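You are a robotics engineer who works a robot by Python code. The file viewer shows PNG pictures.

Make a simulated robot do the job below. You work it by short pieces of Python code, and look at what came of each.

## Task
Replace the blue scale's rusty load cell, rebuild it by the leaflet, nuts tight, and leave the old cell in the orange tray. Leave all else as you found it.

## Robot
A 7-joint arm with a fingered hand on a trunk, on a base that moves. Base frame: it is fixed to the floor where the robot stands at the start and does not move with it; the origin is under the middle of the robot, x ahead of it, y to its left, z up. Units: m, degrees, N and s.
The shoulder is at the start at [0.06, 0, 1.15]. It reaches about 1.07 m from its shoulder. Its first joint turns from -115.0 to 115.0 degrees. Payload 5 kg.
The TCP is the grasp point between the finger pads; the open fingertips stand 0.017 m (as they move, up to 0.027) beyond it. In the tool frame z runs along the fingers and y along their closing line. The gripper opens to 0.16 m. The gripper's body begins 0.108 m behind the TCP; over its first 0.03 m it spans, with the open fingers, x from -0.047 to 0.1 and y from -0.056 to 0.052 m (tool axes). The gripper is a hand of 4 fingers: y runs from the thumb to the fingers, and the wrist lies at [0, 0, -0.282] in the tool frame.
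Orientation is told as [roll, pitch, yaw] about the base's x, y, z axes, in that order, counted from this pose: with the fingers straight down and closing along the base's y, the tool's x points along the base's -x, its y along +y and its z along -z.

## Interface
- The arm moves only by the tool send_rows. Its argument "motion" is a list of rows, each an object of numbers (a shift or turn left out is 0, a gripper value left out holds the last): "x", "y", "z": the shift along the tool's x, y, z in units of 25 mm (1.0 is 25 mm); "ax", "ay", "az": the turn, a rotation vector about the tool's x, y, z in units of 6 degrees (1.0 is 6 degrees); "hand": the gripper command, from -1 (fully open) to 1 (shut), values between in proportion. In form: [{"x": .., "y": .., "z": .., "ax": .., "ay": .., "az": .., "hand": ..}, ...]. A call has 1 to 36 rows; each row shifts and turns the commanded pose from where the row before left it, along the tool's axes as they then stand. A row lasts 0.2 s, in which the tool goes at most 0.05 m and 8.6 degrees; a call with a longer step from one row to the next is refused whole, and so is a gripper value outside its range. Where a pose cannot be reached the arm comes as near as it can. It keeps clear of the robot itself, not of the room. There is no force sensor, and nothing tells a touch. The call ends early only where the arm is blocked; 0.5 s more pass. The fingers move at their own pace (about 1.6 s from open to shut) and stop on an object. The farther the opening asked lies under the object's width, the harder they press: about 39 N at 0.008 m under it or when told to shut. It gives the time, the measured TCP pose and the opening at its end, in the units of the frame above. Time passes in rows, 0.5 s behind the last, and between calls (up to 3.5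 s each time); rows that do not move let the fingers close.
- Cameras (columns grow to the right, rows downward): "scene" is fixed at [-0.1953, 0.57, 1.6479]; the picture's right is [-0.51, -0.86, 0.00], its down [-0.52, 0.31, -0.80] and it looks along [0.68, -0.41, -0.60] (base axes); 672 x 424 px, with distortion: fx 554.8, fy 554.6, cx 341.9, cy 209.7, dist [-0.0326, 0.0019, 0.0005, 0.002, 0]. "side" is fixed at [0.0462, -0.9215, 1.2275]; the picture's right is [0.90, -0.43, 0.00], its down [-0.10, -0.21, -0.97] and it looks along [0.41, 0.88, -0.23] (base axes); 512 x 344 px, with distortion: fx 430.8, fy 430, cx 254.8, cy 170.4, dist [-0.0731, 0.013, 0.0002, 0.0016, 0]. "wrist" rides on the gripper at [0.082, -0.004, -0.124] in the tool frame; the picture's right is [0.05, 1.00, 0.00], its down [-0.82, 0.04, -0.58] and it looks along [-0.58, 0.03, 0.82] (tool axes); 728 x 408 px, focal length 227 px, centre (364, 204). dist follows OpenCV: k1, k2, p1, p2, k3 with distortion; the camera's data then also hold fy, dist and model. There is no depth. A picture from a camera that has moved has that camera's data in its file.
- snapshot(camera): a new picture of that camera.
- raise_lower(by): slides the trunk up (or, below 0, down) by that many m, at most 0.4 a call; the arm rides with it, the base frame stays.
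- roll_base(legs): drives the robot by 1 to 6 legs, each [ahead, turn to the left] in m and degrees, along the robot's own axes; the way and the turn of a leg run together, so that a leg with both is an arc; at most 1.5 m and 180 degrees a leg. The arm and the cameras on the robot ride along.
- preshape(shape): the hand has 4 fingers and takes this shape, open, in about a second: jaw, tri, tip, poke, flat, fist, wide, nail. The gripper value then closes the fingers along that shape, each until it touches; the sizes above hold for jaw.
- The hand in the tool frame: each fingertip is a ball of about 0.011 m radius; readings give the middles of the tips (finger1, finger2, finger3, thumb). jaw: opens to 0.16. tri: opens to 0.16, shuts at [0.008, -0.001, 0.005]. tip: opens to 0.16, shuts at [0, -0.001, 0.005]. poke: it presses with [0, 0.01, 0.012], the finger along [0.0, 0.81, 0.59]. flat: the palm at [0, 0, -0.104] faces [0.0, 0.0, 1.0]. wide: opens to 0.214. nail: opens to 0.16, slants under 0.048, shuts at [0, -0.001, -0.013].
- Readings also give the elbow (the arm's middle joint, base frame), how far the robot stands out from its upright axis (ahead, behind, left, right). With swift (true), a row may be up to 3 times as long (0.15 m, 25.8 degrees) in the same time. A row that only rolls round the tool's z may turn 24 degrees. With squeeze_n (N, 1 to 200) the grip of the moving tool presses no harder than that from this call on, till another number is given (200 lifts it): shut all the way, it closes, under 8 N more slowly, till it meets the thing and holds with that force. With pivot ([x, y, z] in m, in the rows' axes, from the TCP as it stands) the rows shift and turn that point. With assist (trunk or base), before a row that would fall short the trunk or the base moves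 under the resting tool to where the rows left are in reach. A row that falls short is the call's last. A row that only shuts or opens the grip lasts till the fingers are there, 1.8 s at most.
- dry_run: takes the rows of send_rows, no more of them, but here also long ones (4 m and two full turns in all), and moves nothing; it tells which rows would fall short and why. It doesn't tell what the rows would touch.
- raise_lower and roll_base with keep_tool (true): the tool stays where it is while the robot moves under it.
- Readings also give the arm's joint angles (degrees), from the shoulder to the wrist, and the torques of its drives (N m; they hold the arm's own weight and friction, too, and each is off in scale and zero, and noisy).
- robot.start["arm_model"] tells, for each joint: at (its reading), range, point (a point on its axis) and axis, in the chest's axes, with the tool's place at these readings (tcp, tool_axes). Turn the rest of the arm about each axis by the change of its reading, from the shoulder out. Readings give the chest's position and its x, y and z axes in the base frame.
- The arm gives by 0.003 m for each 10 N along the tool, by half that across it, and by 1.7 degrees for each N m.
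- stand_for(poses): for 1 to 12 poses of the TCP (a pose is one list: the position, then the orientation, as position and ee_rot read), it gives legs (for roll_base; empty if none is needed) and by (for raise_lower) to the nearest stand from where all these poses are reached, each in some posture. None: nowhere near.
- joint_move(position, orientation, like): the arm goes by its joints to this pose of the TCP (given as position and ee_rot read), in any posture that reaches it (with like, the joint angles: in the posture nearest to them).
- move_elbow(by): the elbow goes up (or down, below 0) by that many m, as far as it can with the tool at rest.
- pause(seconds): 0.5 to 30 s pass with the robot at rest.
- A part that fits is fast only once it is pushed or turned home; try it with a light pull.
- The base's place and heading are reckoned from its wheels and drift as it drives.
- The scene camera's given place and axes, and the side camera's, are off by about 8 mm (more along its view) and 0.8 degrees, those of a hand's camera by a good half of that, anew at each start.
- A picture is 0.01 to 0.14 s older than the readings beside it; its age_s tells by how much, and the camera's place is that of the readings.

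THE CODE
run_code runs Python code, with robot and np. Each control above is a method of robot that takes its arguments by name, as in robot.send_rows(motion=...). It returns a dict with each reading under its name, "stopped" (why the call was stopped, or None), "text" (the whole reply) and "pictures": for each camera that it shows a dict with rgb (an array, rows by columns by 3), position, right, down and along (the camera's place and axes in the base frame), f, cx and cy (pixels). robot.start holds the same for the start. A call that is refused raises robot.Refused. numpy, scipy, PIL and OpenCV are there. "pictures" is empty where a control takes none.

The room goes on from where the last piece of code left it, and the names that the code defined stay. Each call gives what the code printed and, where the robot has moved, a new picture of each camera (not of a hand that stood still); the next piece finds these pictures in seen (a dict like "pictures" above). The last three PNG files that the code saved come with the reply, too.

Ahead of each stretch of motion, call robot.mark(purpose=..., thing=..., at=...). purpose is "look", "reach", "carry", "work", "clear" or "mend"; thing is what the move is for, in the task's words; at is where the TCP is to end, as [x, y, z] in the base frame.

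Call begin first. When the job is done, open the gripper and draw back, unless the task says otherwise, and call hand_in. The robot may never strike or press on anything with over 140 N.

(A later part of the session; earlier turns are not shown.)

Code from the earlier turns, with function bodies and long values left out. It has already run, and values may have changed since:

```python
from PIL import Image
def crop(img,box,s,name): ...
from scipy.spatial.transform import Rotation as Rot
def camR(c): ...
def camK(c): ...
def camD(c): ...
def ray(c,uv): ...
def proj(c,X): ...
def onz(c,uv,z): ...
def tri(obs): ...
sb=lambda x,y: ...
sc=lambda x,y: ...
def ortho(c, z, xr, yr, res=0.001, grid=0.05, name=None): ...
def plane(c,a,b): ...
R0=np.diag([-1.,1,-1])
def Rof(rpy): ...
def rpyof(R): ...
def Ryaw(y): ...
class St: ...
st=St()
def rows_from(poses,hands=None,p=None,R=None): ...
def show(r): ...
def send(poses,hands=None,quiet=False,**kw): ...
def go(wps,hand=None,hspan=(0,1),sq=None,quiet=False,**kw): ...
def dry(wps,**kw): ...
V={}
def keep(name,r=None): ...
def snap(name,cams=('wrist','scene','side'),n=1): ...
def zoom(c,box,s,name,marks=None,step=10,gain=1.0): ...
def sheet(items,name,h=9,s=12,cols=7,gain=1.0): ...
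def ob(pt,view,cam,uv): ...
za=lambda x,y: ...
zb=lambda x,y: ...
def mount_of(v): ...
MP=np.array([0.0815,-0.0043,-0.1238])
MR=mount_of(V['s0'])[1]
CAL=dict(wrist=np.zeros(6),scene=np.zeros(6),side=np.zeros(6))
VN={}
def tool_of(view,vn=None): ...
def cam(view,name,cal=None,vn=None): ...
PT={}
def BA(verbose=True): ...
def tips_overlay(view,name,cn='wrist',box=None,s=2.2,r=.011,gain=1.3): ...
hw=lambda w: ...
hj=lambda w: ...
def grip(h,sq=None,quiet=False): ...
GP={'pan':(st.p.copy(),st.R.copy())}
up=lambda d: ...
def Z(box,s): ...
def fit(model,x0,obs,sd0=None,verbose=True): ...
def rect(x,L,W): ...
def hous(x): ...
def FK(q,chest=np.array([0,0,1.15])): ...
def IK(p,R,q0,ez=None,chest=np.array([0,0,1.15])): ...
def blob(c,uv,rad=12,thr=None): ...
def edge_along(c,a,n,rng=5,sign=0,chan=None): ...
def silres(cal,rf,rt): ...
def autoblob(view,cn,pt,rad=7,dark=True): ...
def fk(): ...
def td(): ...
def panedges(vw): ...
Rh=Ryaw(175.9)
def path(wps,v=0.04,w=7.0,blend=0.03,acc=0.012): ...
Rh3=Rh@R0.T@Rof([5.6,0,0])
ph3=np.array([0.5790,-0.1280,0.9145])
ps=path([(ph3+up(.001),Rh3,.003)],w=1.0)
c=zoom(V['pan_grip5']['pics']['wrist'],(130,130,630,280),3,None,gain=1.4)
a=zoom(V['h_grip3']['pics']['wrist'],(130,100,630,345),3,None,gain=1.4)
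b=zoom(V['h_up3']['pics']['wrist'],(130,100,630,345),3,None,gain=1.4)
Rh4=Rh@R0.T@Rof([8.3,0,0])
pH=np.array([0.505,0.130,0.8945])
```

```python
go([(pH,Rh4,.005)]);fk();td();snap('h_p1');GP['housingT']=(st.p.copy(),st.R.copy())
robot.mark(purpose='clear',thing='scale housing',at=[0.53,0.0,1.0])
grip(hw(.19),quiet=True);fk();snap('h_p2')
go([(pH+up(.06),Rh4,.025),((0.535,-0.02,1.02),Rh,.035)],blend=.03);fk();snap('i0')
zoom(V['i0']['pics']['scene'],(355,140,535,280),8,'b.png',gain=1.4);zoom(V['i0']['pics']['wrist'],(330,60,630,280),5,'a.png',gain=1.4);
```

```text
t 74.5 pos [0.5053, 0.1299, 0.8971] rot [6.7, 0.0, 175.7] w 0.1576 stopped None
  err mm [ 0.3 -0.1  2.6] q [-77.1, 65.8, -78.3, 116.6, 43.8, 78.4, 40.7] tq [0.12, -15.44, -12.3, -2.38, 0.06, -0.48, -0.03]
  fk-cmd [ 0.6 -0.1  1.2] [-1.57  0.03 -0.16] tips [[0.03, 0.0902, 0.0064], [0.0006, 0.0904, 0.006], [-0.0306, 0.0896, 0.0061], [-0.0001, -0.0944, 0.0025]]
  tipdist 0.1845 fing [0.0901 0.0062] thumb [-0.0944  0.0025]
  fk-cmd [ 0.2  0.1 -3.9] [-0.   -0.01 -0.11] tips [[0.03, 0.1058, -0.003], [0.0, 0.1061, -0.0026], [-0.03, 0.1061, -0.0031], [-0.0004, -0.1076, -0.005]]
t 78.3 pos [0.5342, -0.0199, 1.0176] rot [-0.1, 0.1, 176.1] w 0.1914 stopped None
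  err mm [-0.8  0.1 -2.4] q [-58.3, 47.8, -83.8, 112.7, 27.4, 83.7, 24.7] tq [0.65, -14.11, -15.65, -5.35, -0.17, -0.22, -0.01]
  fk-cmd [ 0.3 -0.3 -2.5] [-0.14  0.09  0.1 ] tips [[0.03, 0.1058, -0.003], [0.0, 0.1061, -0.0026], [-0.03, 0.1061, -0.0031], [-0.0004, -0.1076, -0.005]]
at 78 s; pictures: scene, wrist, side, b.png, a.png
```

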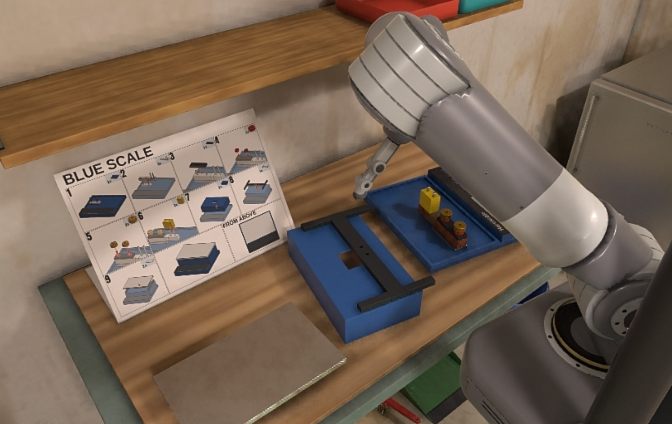

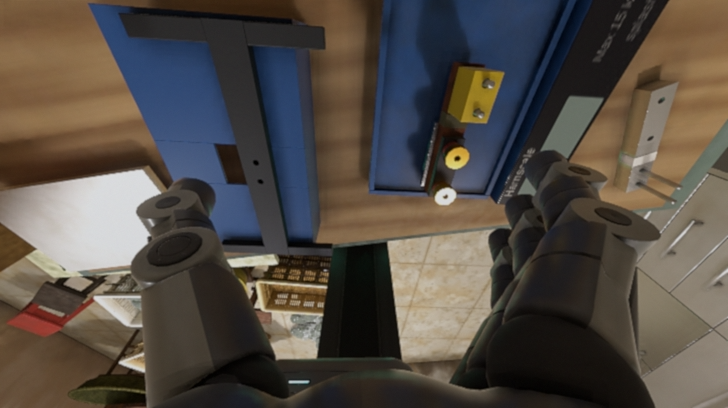

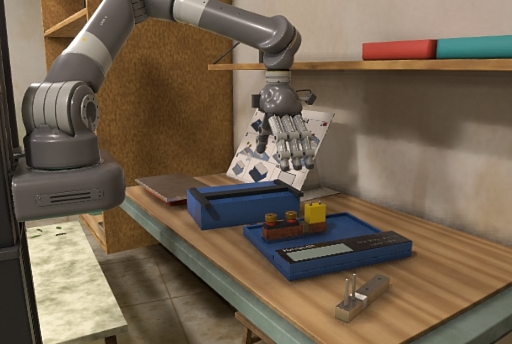

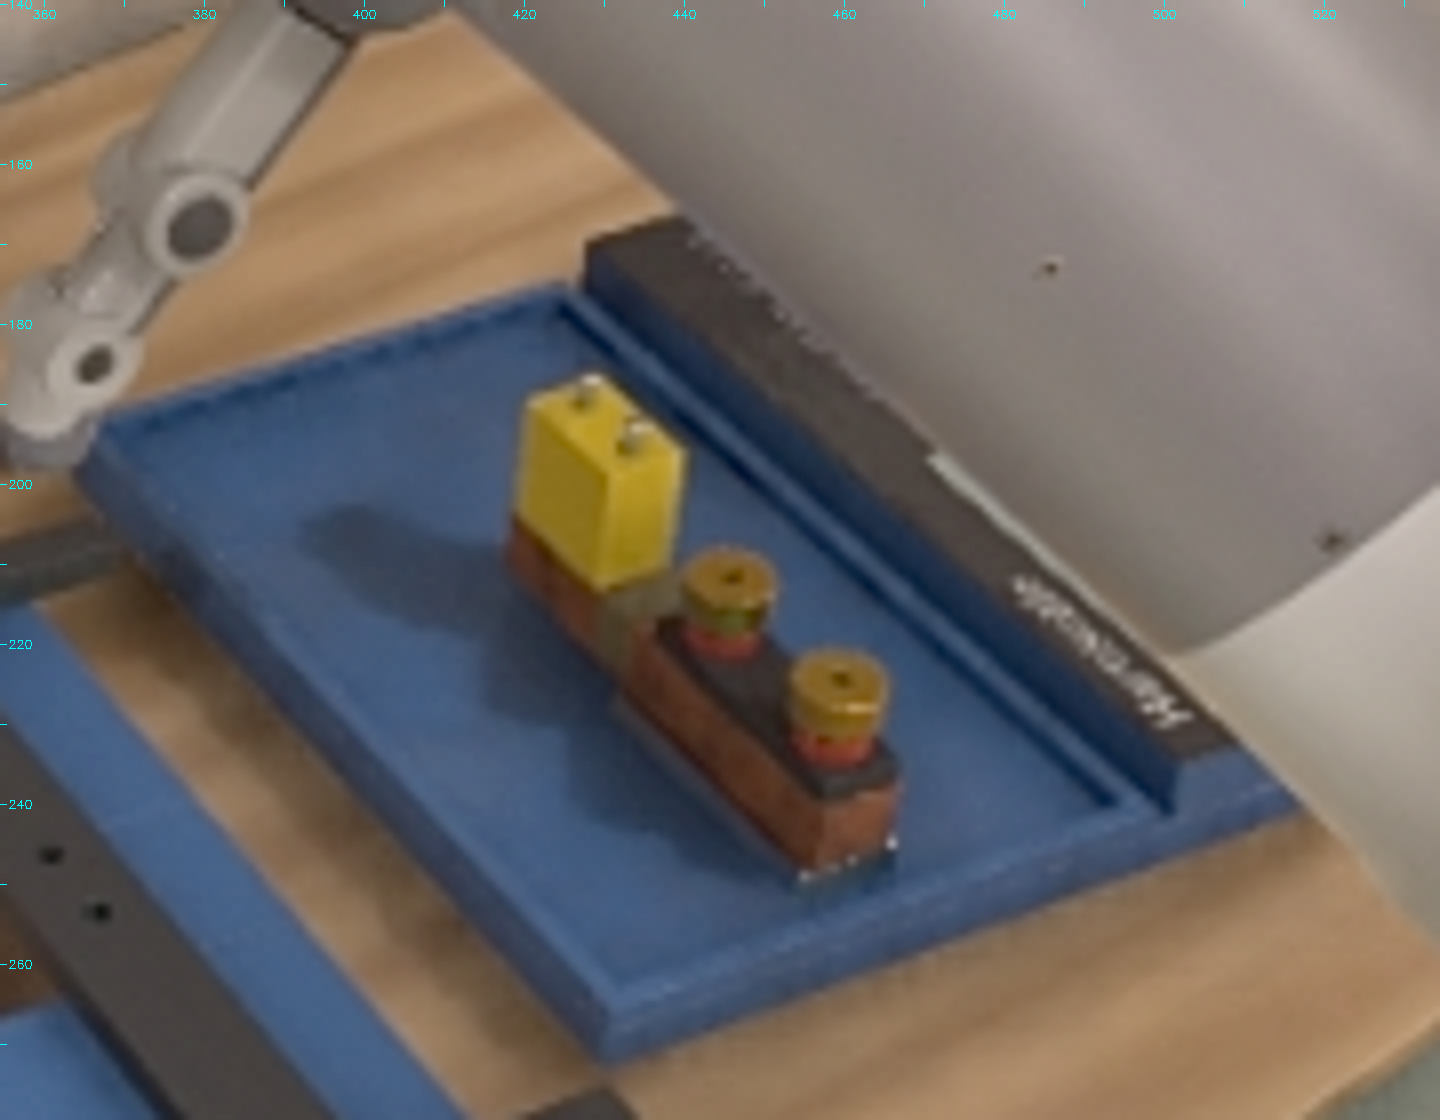

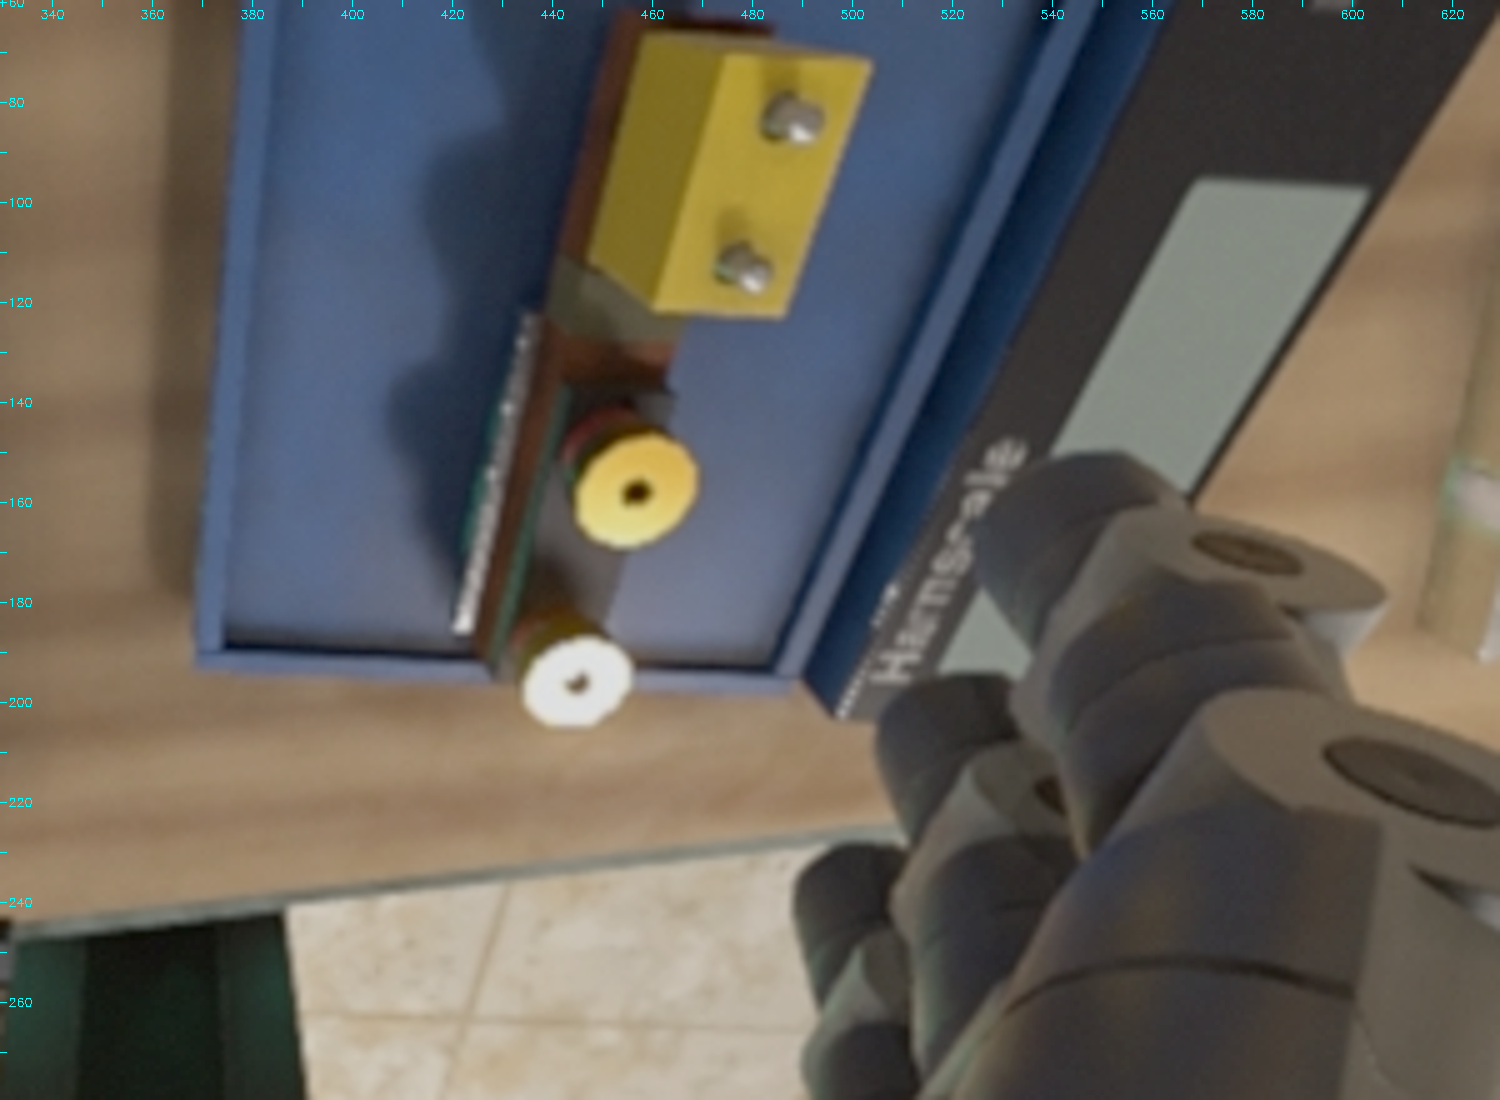

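```python
zoom(V['i0']['pics']['side'],(235,190,355,260),12,'a.png',gain=1.4)
for k,v in V.items():
    if 'wrist' not in v['pics']: continue
    w=v['pics']['wrist'];R=camR(w).T@MR;p=w['position']-R@MP;f=FK(v['r']['joint angles'])[0]
    print(k.ljust(10),'read-cmd',((v['p']-v['pc'])*1000).round(1),'cam-cmd',((p-v['pc'])*1000).round(1),'fk-cmd',((f-v['pc'])*1000).round(1),'chest',((np.array(v['r']['chest position'])-[0,0,1.15])*1000).round(1))
```

```text
a1         read-cmd [0.8 2.8 1.4] cam-cmd [0.5 2.4 2. ] fk-cmd [0.1 2.4 0.1] chest [ 0.9 -0.5 -0.5]
a2         read-cmd [1.4 2.  0.7] cam-cmd [2.5 0.3 0.8] fk-cmd [1.3 0.6 1. ] chest [-0.6 -0.3  0.1]
s0         read-cmd [0. 0. 0.] cam-cmd [ 1.6  1.1 -0.1] fk-cmd [0.9 0.5 1.1] chest [ 0.2 -0.2  0.2]
a3         read-cmd [-0.6 -1.6 -0.6] cam-cmd [ 0.7 -2.5 -0.4] fk-cmd [-0.7 -2.  -1.3] chest [-0.6 -0.3  0.1]
pan_grip   read-cmd [-1.1 -1.9  0.7] cam-cmd [-2.  -2.8  0.5] fk-cmd [-0.8 -2.7  0.2] chest [-0.8 -0.2  0.1]
pan_up     read-cmd [-0.7 -0.2 -0.6] cam-cmd [0.3 1.  0.4] fk-cmd [-0.7 -0.4 -0.6] chest [-0.6 -0.3  0.1]
pan_grip2  read-cmd [-0.4 -0.7  0.7] cam-cmd [-1.6 -1.4  1. ] fk-cmd [-0.9 -1.5  0.4] chest [-0.7 -0.3  0.1]
pan_up2    read-cmd [-0.8  0.4  3.5] cam-cmd [ 0.4 -0.8  5.7] fk-cmd [ 0.3 -0.3  2.7] chest [-0.1 -0.2  0.4]
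pan_rel    read-cmd [-0.8 -1.4 -0.7] cam-cmd [ 0.6 -1.9 -0.3] fk-cmd [ 0.3 -1.1 -0.4] chest [-0.3  0.3  0.5]
pan_grip3  read-cmd [-1.1 -0.9 -0.8] cam-cmd [-0.7 -2.2 -0.3] fk-cmd [-1.1 -1.7 -0.5] chest [-0.5  0.2  0.5]
pan_up3    read-cmd [-1.2 -2.3 -1.2] cam-cmd [-0.4 -1.  -1.2] fk-cmd [-0.7 -0.7 -0.6] chest [-0.3  0.2  0.5]
pan_grip4  read-cmd [ 0.2 -1.5  1.4] cam-cmd [-1.  -1.   2.4] fk-cmd [ 0.2 -0.8  2.2] chest [-0.5  0.3  0.5]
pan_up4    read-cmd [-0.2 -3.4  7.3] cam-cmd [-0.7 -3.9  7.4] fk-cmd [-0.  -2.5  6. ] chest [-1.4  0.5  0.5]
pan_l      read-cmd [ 0.6 -2.5 -1.3] cam-cmd [ 0.8 -2.2 -0.3] fk-cmd [-0.2 -1.8  0.9] chest [-0.1 -0.  -1.9]
pan_grip5  read-cmd [-1.4 -2.7  4.5] cam-cmd [ 0.1 -2.2  3.5] fk-cmd [-0.6 -2.2  4.1] chest [-0.4  1.1 -1.9]
pan_up5    read-cmd [-0.1 -0.7 -1.3] cam-cmd [ 0.4 -0.7 -1.7] fk-cmd [-0.2 -0.7 -0.8] chest [ 0.1  0.4 -1.7]
pan_up6    read-cmd [ 1.  -0.8 -0.5] cam-cmd [ 1.5 -1.6  0.5] fk-cmd [ 0.1 -0.8  1.9] chest [ 0.2  0.5 -1.6]
pan_up7    read-cmd [ 1.  -0.8 -0.5] cam-cmd [ 1.5 -1.6  0.5] fk-cmd [ 0.1 -0.8  1.9] chest [ 0.2  0.5 -1.6]
pan_t0     read-cmd [ 0.4 -0.3 -1.6] cam-cmd [-0.3 -1.3 -1.4] fk-cmd [-0.2 -1.5  1.7] chest [ 0.4  0.8 -2.6]
pan_t1     read-cmd [ 0.9 -1.2 -1.4] cam-cmd [1.7 0.5 0.5] fk-cmd [ 0.1 -0.1  3.2] chest [ 0.4  0.8 -2.6]
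pan_t2     read-cmd [-0.5 -1.8  0.5] cam-cmd [-0.  -0.3  1. ] fk-cmd [ 0.1 -0.8  3.2] chest [ 0.2  0.6 -2.6]
h0         read-cmd [-1.4 -2.8 -1.8] cam-cmd [-1.1 -3.7 -0.6] fk-cmd [-0.9 -2.5 -0.7] chest [ 0.8 -0.8 -1.6]
h1         read-cmd [-3.1 -1.3 -2.4] cam-cmd [-1.7 -1.5 -1.2] fk-cmd [-2.1 -0.8 -1.2] chest [ 0.9 -0.7 -1.4]
h_grip     read-cmd [ 0.  -1.3  2.3] cam-cmd [-0.6 -0.9  3. ] fk-cmd [-0.2 -1.3  2. ] chest [ 0.5 -0.6 -1.4]
h_up       read-cmd [-0.9 -0.6 -1.7] cam-cmd [-0.9 -1.5 -1.5] fk-cmd [-0.3 -1.2 -1. ] chest [ 0.9 -0.7 -1.4]
h2         read-cmd [ 0.3  1.2 -3. ] cam-cmd [ 0.1 -0.1 -3.6] fk-cmd [-0.2  0.5 -2.3] chest [-0.3  0.8 -0.5]
h_grip2    read-cmd [-0.4 -1.2 -1.1] cam-cmd [ 0.5 -0.2 -0.9] fk-cmd [ 0.8 -0.1 -0.2] chest [-0.5  0.9 -0.5]
h_up2      read-cmd [-0.4 -1.9 -2.6] cam-cmd [-0.8 -1.  -3.6] fk-cmd [-0.3 -1.  -1.5] chest [-0.2  0.7 -0.5]
h_grip3    read-cmd [-1.6 -0.8 -0.5] cam-cmd [-1.5  0.4 -0.1] fk-cmd [-0.3 -0.5 -0.2] chest [-0.7  0.4 -0.1]
h_up3      read-cmd [ 0.3 -1.7 -3.3] cam-cmd [ 0.1 -2.8 -3. ] fk-cmd [-0.7 -1.1 -3.2] chest [-0.1  0.3 -0.2]
h_p0       read-cmd [-0.4 -1.1 -3.5] cam-cmd [ 0.3 -1.  -3.7] fk-cmd [-0.2 -1.3 -3.7] chest [0.7 0.8 1.8]
h_p1       read-cmd [ 0.3 -0.1  2.6] cam-cmd [0.3 0.3 2.8] fk-cmd [ 0.6 -0.1  1.2] chest [-0.3 -1.7  1. ]
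h_p2       read-cmd [ 0.7 -0.5 -3.5] cam-cmd [ 0.8 -0.7 -1.7] fk-cmd [ 0.2  0.1 -3.9] chest [0.1 0.3 0.9]
i0         read-cmd [-0.8  0.1 -2.4] cam-cmd [ 0.3 -0.5 -3.4] fk-cmd [ 0.3 -0.3 -2.5] chest [0.2 0.1 0.7]
at 78 s; pictures: a.png
```

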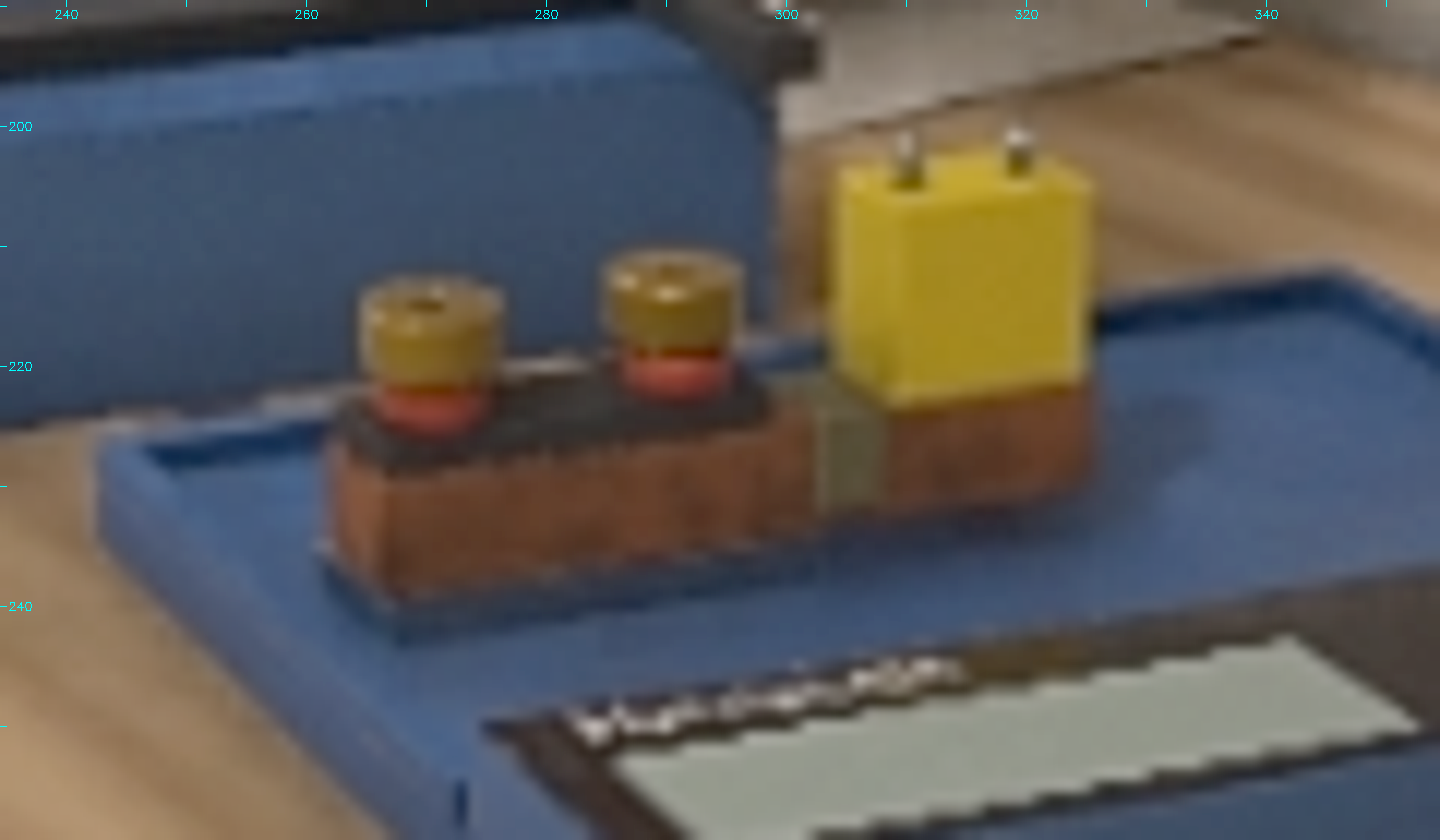

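```python
def tool_est(v):
    r=v['r'];f,F,_=FK(r['joint angles'],np.array(r['chest position']));ps=[v['p'],v['p'],f];Rs_=[v['R'],F]
    if 'wrist' in v['pics']:
        w=v['pics']['wrist'];R=camR(w).T@MR;ps+=[w['position']-R@MP];Rs_.append(R)
    ps[1]=(v['p']+f)/2
    return np.mean(ps,0),Rot.from_matrix(Rs_).mean().as_matrix()
def tool_of(view,vn=None):
    v=V[view]
    if 'est' not in v: v['est']=tool_est(v)
    p,R=v['est'];vn=VN.get(view,np.zeros(6)) if vn is None else vn
    return p+vn[:3],Rot.from_rotvec(vn[3:]).as_matrix()@R
def fk():
    r=st.last;p,R=tool_est(dict(r=r,p=np.array(r['position']),R=Rof(r['ee_rot']),pics={}));print('  est',p,'est-cmd',((p-st.p)*1000).round(1),np.degrees(Rot.from_matrix(R@st.R.T).as_rotvec()).round(2))
    return p
zc=Z((355,140),8);zs=Z((235,190),12);zw=Z((330,60),5);v='i0'
for n,a,b,c in [('nutA',(841,680),(430,303),(578,682)),('nutB',(732,578),(672,275),(637,492)),('spc-+',(610,484),(832,176),(654,311)),('spc--',(686,452),(908,206),(787,318)),('spc+-',(600,374),(1094,181),(875,61)),('spc++',(527,401),None,(722,53)),('rim-+',(607,1008),(98,440),(195,669))]:
    ob(n,v,'scene',zc(*a));ob(n,v,'wrist',zw(*c))
    if b: ob(n,v,'side',zs(*b))
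ob('opin-',v,'wrist',zw(752,276));ob('opin+',v,'wrist',zw(801,124));ob('dispB',v,'wrist',zw(1196,177));ob('dispA',v,'wrist',zw(1372,188))
for pt in ['holeA','holeB']: ob(pt,v,'wrist',autoblob(v,'wrist',pt,5))
BA()
robot.mark(purpose='reach',thing='yellow spacer',at=[0.578,-0.127,0.912])
r=robot.preshape(shape='tip');st.last=r;st.hand=-1;print(r['text'])
```

```text
wrist [ 2.2731 -1.3129 -1.2106] [-0.1141 -0.3513 -0.1301] sd [0.3559 0.3803 0.3599] [0.0908 0.0732 0.0771]
scene [-0.5656  1.2267  4.6992] [ 0.14   -0.1467  0.1182] sd [3.458  3.0695 3.7538] [0.1512 0.1541 0.1245]
side [-4.3757 -8.483  -0.8053] [-0.2643 -0.2174 -0.2267] sd [2.7598 2.3911 3.1545] [0.1768 0.1479 0.131 ]
base top -x-y [ 0.421  -0.2812  0.87  ] [0.5689 0.604  0.844 ]
base top+x-y [ 0.7131 -0.3009  0.8699] [0.7441 0.7008 0.8616]
dispA [ 0.5679 -0.2861  0.8724] [0.3906 0.5911 0.7968]
dispB [ 0.5707 -0.2453  0.8727] [0.3555 0.5007 0.7733]
h-+ [ 0.4464 -0.035   0.9173] [0.6765 0.6133 0.8415]
holeA [ 0.5135 -0.3954  0.8519] [0.5473 0.7772 0.7478]
holeB [ 0.5597 -0.3753  0.8521] [0.4678 0.7269 0.7534]
nutA [ 0.4663 -0.1189  0.9109] [0.5653 0.5393 0.8487]
nutB [ 0.5159 -0.1226  0.9106] [0.4804 0.5106 0.8553]
opin+ [ 0.5904 -0.1277  0.9295] [0.3484 0.426  0.8164]
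opin- [ 0.5658 -0.1262  0.9288] [0.392  0.4189 0.8373]
pan -x+y [ 0.4455 -0.0316  0.9361] [0.5175 0.6397 0.7818]
pan -x-y [ 0.434  -0.2024  0.9354] [0.5165 0.5476 0.8212]
pan+x+y [ 0.7242 -0.051   0.9363] [1.0301 0.6347 0.8553]
pan+x-y [ 0.7136 -0.2211  0.9356] [0.8356 0.6135 0.7882]
pinA [ 0.4449 -0.424   0.8997] [0.7069 0.937  0.892 ]
pinB [ 0.4672 -0.4148  0.8995] [0.6927 0.9037 0.8892]
rim-+ [ 0.4387 -0.0262  0.8578] [0.6374 0.6184 0.9916]
sp-+ [ 0.4461 -0.067   0.9288] [0.6643 0.5778 0.8043]
spc++ [ 0.6002 -0.1147  0.9217] [0.382  0.6514 1.2808]
spc+- [ 0.5988 -0.1404  0.9229] [0.3703 0.5489 0.882 ]
spc-+ [ 0.5577 -0.1128  0.9213] [0.433  0.5271 0.9162]
spc-- [ 0.5566 -0.138   0.9229] [0.427  0.5282 0.8514]
sph+ [ 0.5874 -0.1559  0.9298] [0.4366 0.4604 0.8362]
sph- [ 0.5631 -0.1544  0.9295] [0.475  0.4596 0.8135]
rms 0.2409286310532419 [(('pan -x-y', 's0', 'side'), array([-0.5, -1.2]))]
clock: 79.2
position: [0.5342, -0.0197, 1.0175]
ee_rot: [0.0, 0.1, 176.0]
gripper_width: 0.1597
shape: tip
fingertips: [[0.0302, 0.1243, -0.0136], [-0.0002, 0.0916, 0.0054], [-0.03, 0.1235, -0.0142], [-0.0001, -0.0934, 0.0039]]
joint angles: [-58.4, 47.9, -83.9, 112.7, 27.4, 83.6, 24.7]
joint torques: [0.5, -14.53, -14.94, -5.35, -0.05, -0.36, -0.09]
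elbow: [0.2455, 0.2258, 1.4078]
trunk travel left (down, up): [-0.759, 0.231]
robot x, y, heading: [0.0043, -0.0, -0.1]
stands out: [0.642, 0.302, 0.345, 0.345]
chest position: [0.0001, 0.0003, 1.1507]
chest axes: [[1.0, 0.0, -0.0001], [0.0, 1.0, -0.0001], [0.0001, 0.0001, 1.0]]
at 79 s; pictures: scene, wrist, side
```

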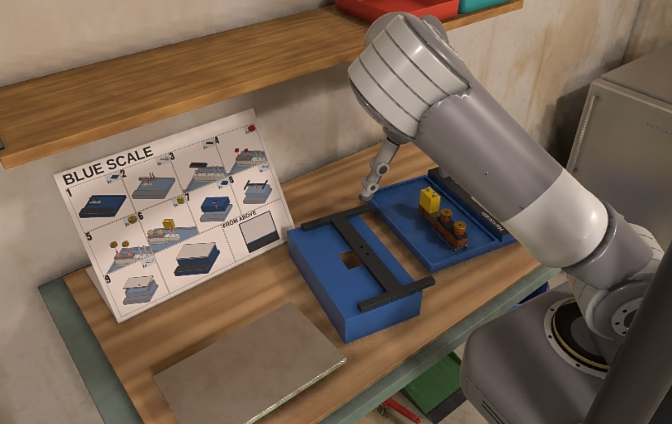

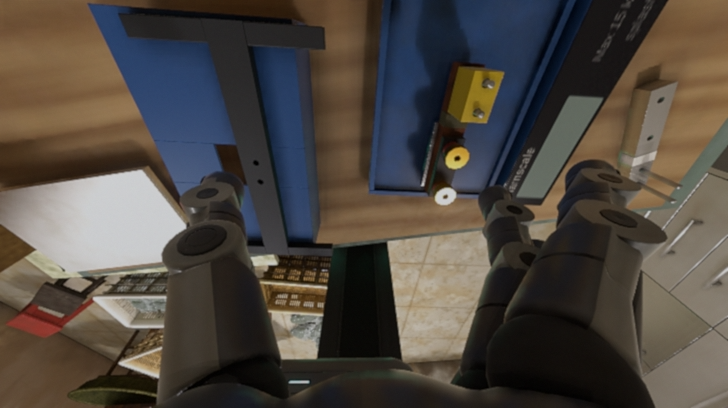

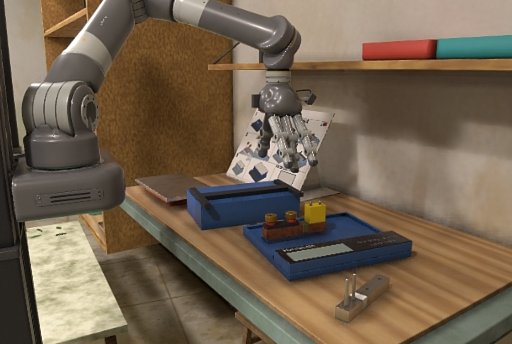

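```python
st.p=st.p+np.array([0,-0.0005,-0.002])   # re-base the commanded pose on the readings
YH=175.95;Rh=Ryaw(YH)
psp=np.array([0.5781,-0.1272,0.9215])
go([(psp+up(.05),Rh,.03),(psp,Rh,.015)],hand=hj(.042),hspan=(0,.7));fk();td();snap('sp0')
grip(1,sq=12);fk();td();snap('sp_grip');GP['spacer']=(st.p.copy(),st.R.copy())
a=zoom(V['sp0']['pics']['wrist'],(270,110,470,280),5,None,gain=1.4);b=zoom(V['sp_grip']['pics']['wrist'],(270,110,470,280),5,None,gain=1.4);Image.fromarray(np.hstack([a,b])).save('a.png')
```

```text
t 81.7 pos [0.5768, -0.1282, 0.9198] rot [0.0, 0.0, 176.0] w 0.0436 stopped None
  err mm [-1.3 -1.  -1.7] q [-35.3, 57.2, -70.3, 105.5, 39.0, 77.0, 14.5] tq [0.5, -19.09, -16.94, -4.16, 0.07, -0.41, -0.11]
  est [ 0.5771 -0.1286  0.9198] est-cmd [-1.  -1.4 -1.7] [-0.   -0.07  0.05]
  tipdist 0.1283 fing [ 0.0911 -0.0075] thumb [-0.0372  0.004 ]
t 83.4 pos [0.577, -0.1279, 0.9199] rot [0.0, 0.1, 176.0] w 0.0217 stopped None
  err mm [-1.1 -0.7 -1.6] q [-35.3, 57.2, -70.3, 105.5, 39.0, 77.0, 14.5] tq [0.76, -18.05, -16.74, -4.08, 0.04, -0.26, -0.07]
  tips [[0.0296, 0.1101, -0.0031], [-0.0002, 0.0182, 0.0066], [-0.0295, 0.1125, -0.005], [0.0003, -0.025, 0.0035]]
  est [ 0.5772 -0.1284  0.9198] est-cmd [-0.9 -1.2 -1.7] [-0.01 -0.12  0.05]
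  tipdist 0.1053 fing [ 0.0803 -0.0005] thumb [-0.025   0.0035]
at 83 s; pictures: scene, wrist, side, a.png
```

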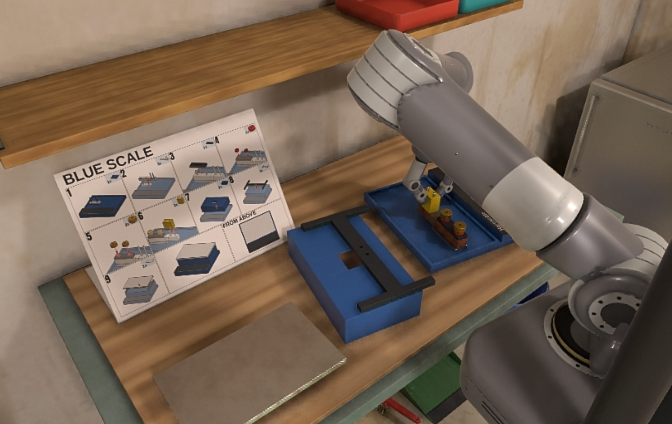

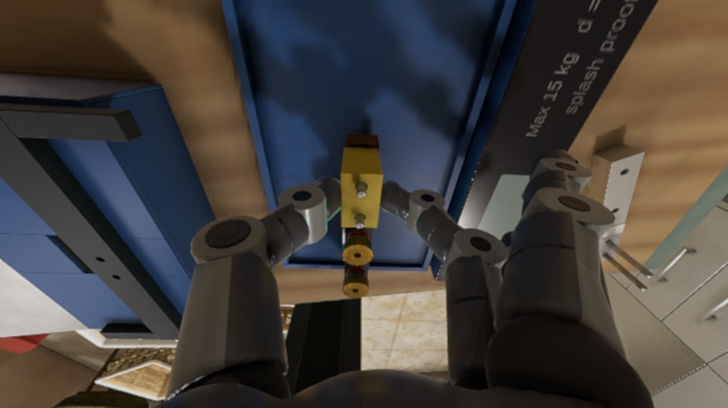

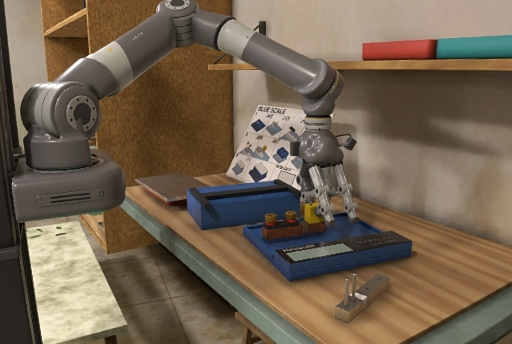

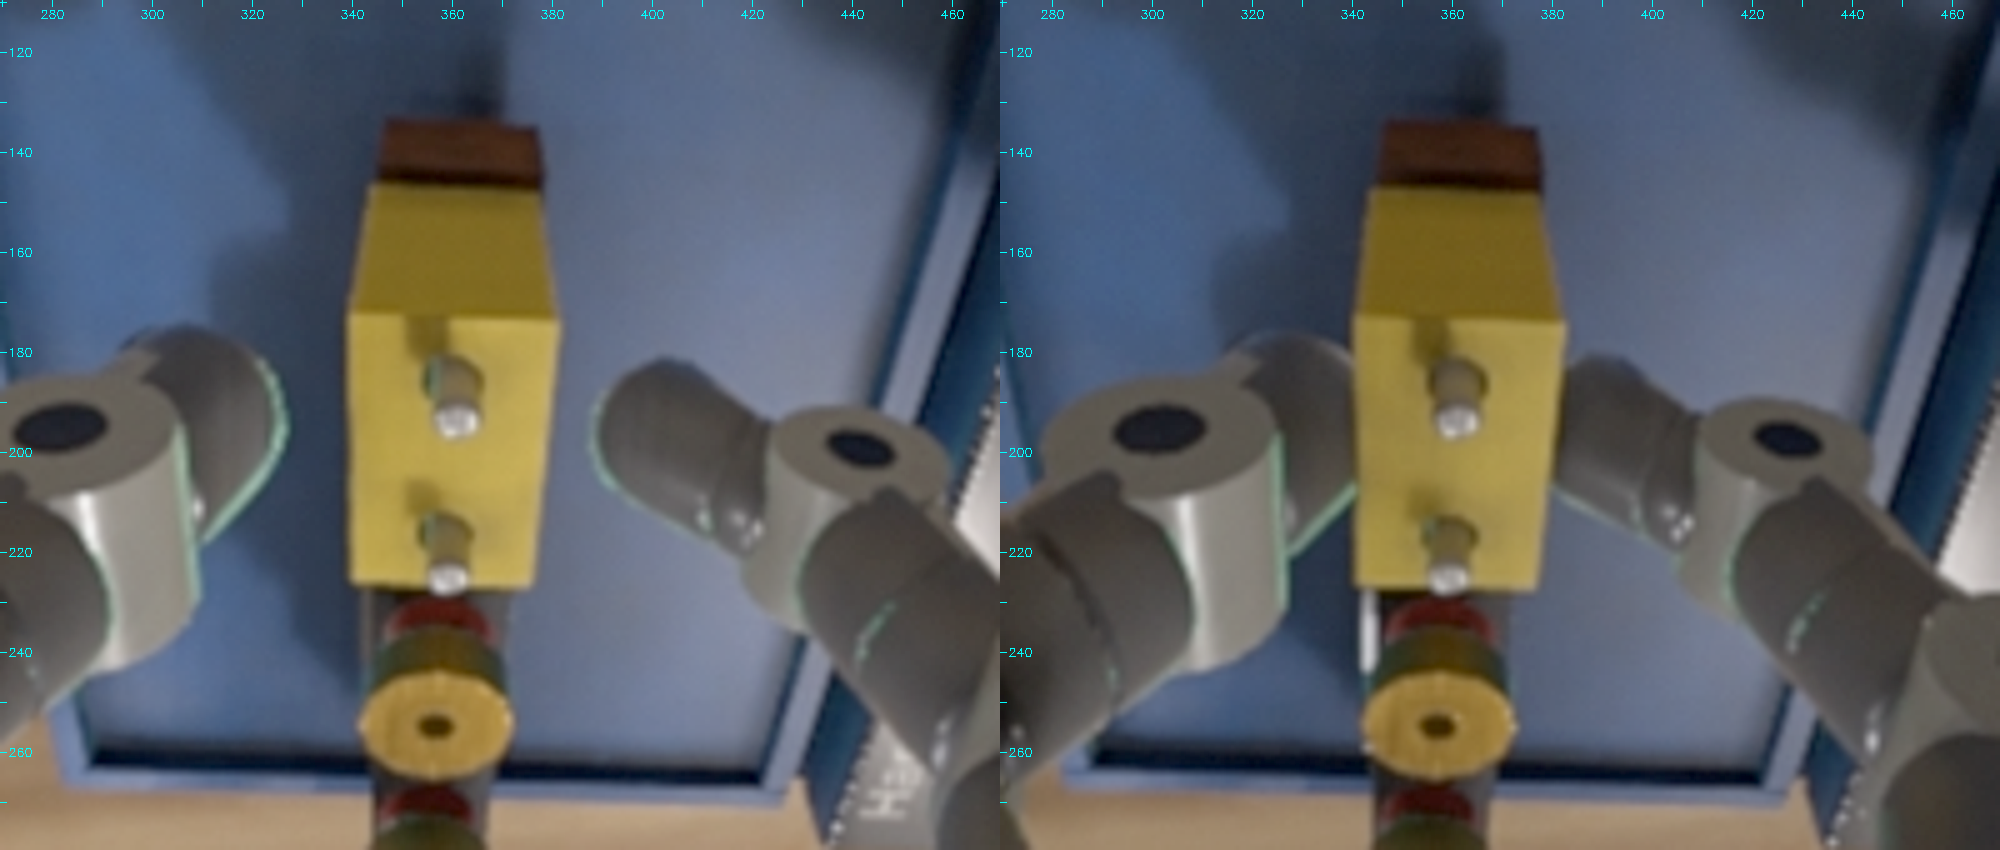

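```python
a=zoom(V['sp_grip']['pics']['scene'],(280,195,445,345),8,'a.png',gain=1.4);b=zoom(V['sp_grip']['pics']['side'],(180,170,310,235),11,'b.png',gain=1.4);c=zoom(V['i0']['pics']['wrist'],(80,0,350,265),5,'c.png',gain=1.4)
```

```text
at 83 s; pictures: a.png, b.png, c.png
```

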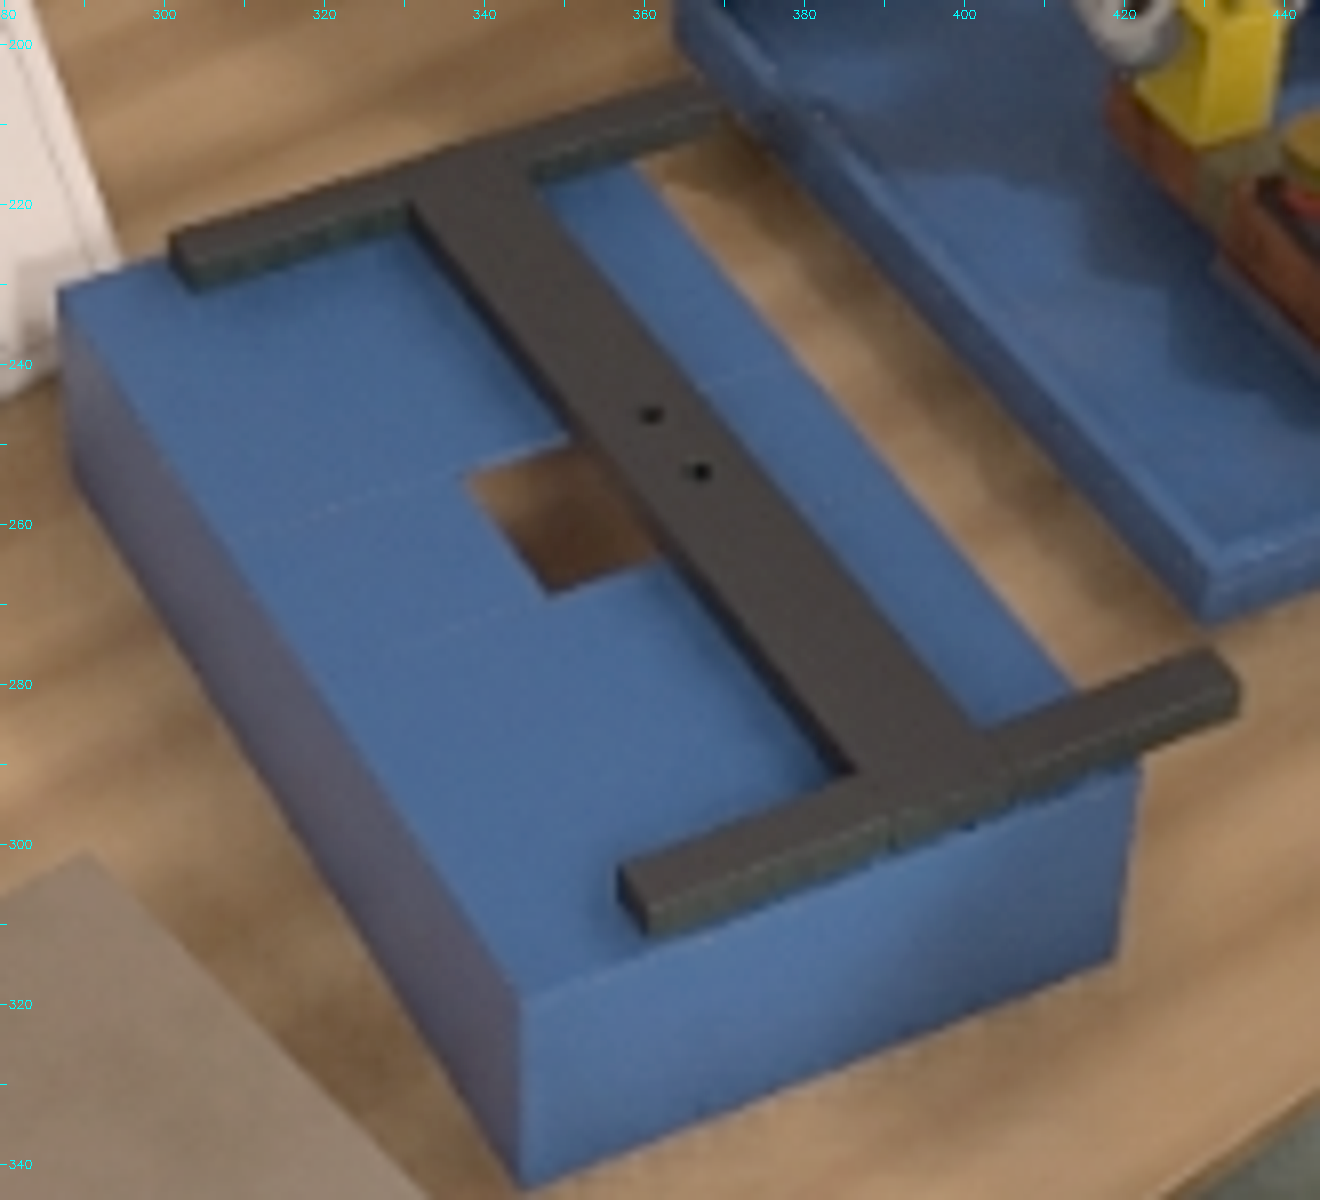

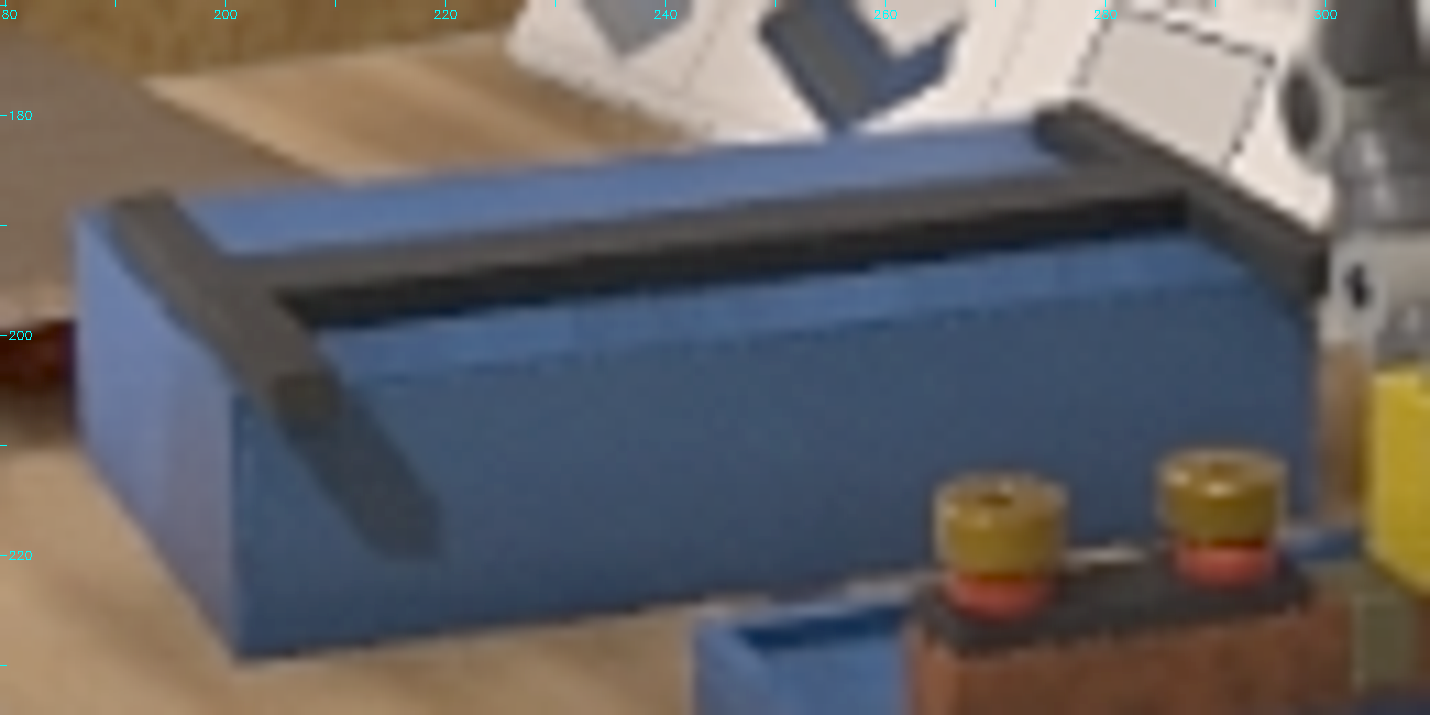

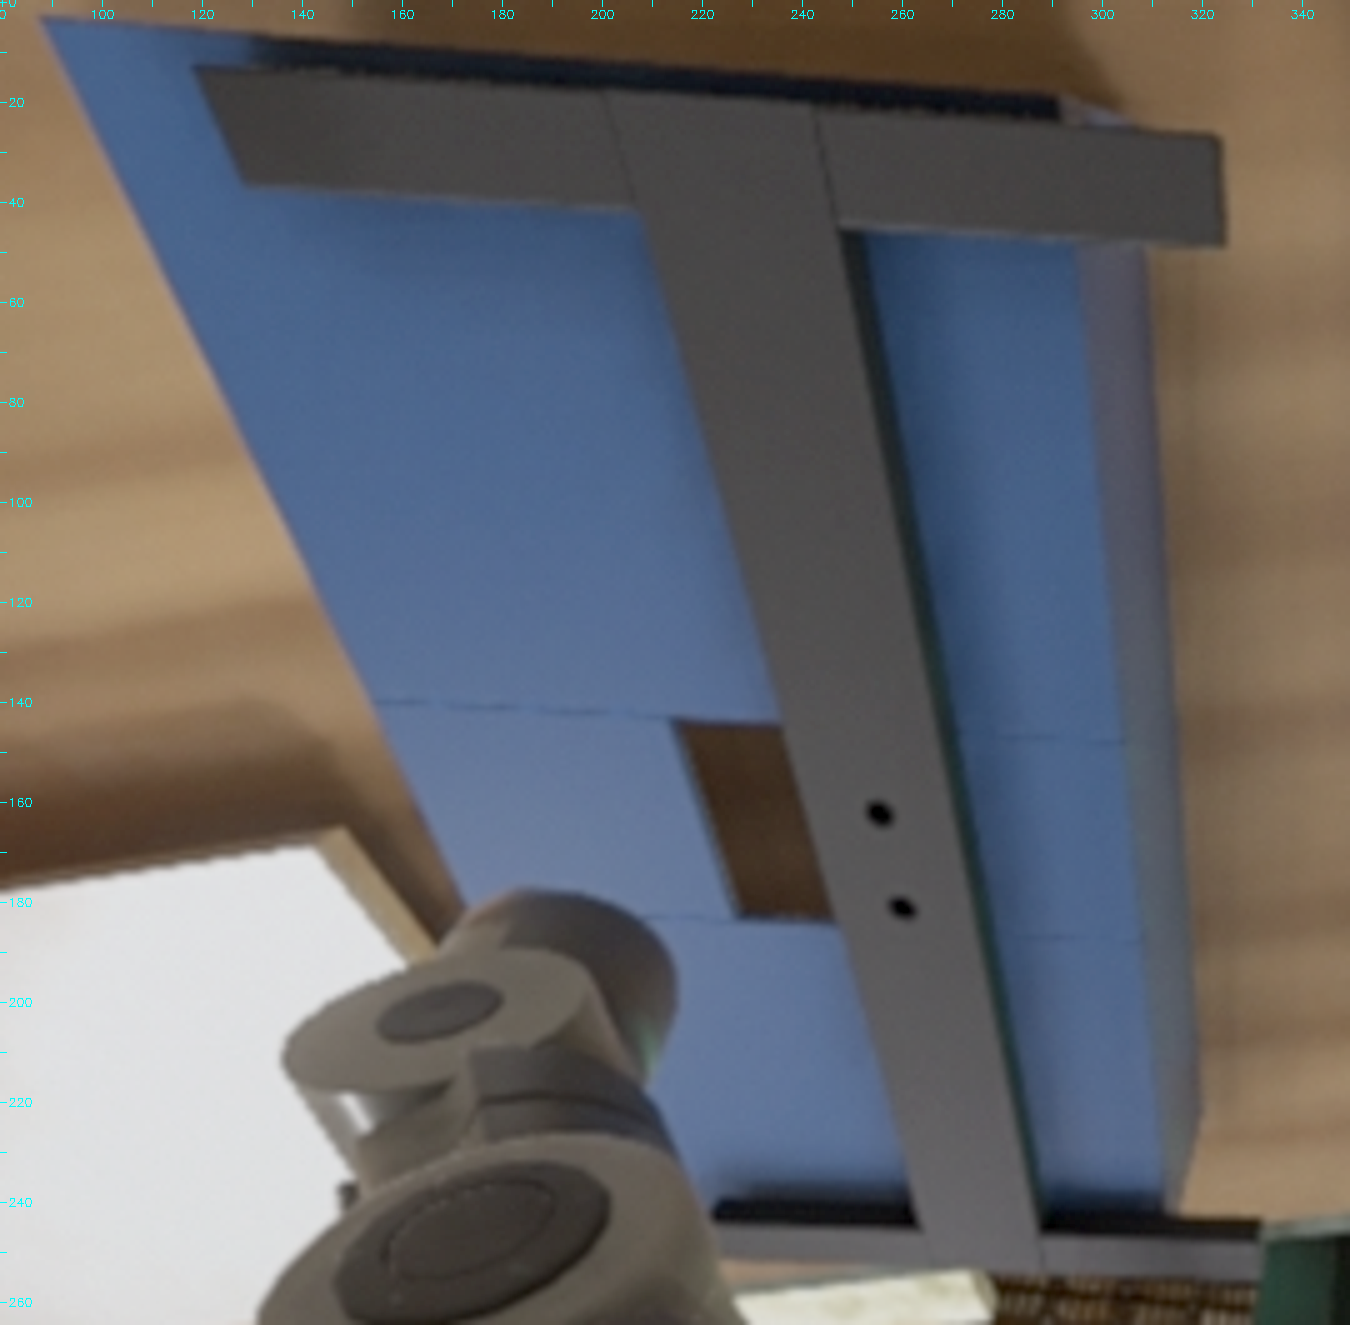

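```python
zc=Z((280,195),8);zs=Z((180,170),11);zw=Z((80,0),5);v='sp_grip'
o=[('++',v,'scene',zc(57,291)),('-+',v,'scene',zc(524,998)),('--',v,'scene',zc(1143,768)),('b-+',v,'scene',zc(522,1193)),('b--',v,'scene',zc(1116,959)),('b++',v,'scene',zc(72,482)),('-+',v,'side',zs(73,213)),('--',v,'side',zs(234,397)),('b--',v,'side',zs(236,663)),('b-+',v,'side',zs(77,448)),('++','i0','wrist',zw(39,15)),('+-','i0','wrist',zw(1058,96)),('b--','i0','wrist',zw(1203,1108))]
xH=fit(hous,[.505,.13,.9,-4,.279,.163,.067],o)
for n,a,b in [('sph+',(651,414),(880,813)),('sph-',(699,471),(903,908)),('slot++',(465,478),(671,719)),('slot-+',(552,598),(733,919))]: print(n,*tri([(cam(v,'scene'),zc(*a)),(cam('i0','wrist'),zw(*b))]))
zw=Z((270,110),5);w=cam('sp0','wrist')
for n,a in [('spc++',(349,313)),('spc+-',(560,320)),('spc-+',(350,583)),('spc--',(532,586)),('nutB',(436,726)),('opin+',(457,421)),('opin-',(447,580))]: print(n,proj(w,PT[n]),zw(*a));ob(n,'sp0','wrist',zw(*a))
print('spacer bottom',onz(w,zw(373,184),.882),onz(w,zw(373,184),.880),PT['spc++'])
```

```text
x [ 0.506   0.1307  0.8974 -4.3259  0.2778  0.1636  0.0674] 
sd [0.0002 0.0002 0.0004 0.0718 0.0004 0.0004 0.0006] 
res [-0.3 -0.2 -0.3  0.2 -0.3 -0.3 -0.2  0.3 -0.   0.1 -0.4 -0.6  0.3 -0.1 -0.3 -0.5  0.4  0.5  0.9  1.   0.3  0.4 -0.  -0.3  0.1  1.2]
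sph+ [0.5147 0.0996 0.91  ] [0.0001, 0.0001]
sph- [0.4906 0.101  0.9099] [0.0004, 0.0004]
slot++ [0.5316 0.1456 0.8966] [0.0011, 0.0011]
slot-+ [0.4813 0.15   0.8977] [0.0007, 0.0007]
spc++ [[340.717  169.8182]] (339.4, 172.2)
spc+- [[383.6139 172.1351]] (381.6, 173.6)
spc-+ [[342.5567 223.9871]] (339.6, 226.2)
spc-- [[378.2138 226.1429]] (376.0, 226.8)
nutB [[358.3291 253.4179]] (356.8, 254.8)
opin+ [[362.6752 190.3274]] (361.0, 193.8)
opin- [[361.2313 221.5894]] (359.0, 225.6)
spacer bottom [ 0.5997 -0.1142  0.882 ] [ 0.5989 -0.114   0.88  ] [ 0.6002 -0.1147  0.9217]
at 83 s; pictures: none, as the robot has not moved
```

```python
BA(False);print(CAL['wrist'],PT['nutA'],PT['nutB'],PT['opin-'],PT['opin+'])
pS=np.array([0.575,0.166,0.9372])
robot.mark(purpose='carry',thing='yellow spacer',at=pS.tolist())
go([(psp+up(.012),Rh,.005),(psp+up(.062),Rh,.015)]);fk();snap('sp_up')
a=zoom(V['sp_up']['pics']['wrist'],(270,110,470,280),5,None,gain=1.4);b=zoom(V['sp_up']['pics']['side'],(255,160,355,245),10,None,gain=1.4);Image.fromarray(np.hstack([a,b])).save('a.png')
```

```text
[ 0.0024 -0.0012 -0.0011 -0.0014 -0.0063 -0.0019] [ 0.4664 -0.1187  0.9115] [ 0.516  -0.1223  0.9111] [ 0.5656 -0.1257  0.9304] [ 0.5901 -0.1275  0.9305]
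t 85.2 pos [0.5785, -0.1286, 0.9826] rot [0.1, 0.1, 176.0] w 0.0217 stopped None
  err mm [ 0.4 -1.4 -0.9] q [-37.2, 51.9, -74.3, 103.4, 30.5, 82.1, 16.4] tq [1.44, -17.92, -15.99, -5.33, -0.07, -0.12, -0.07]
  est [ 0.5786 -0.1286  0.9825] est-cmd [ 0.5 -1.4 -1. ] [-0.12 -0.13  0.07]
at 85 s; pictures: scene, wrist, side, a.png
```

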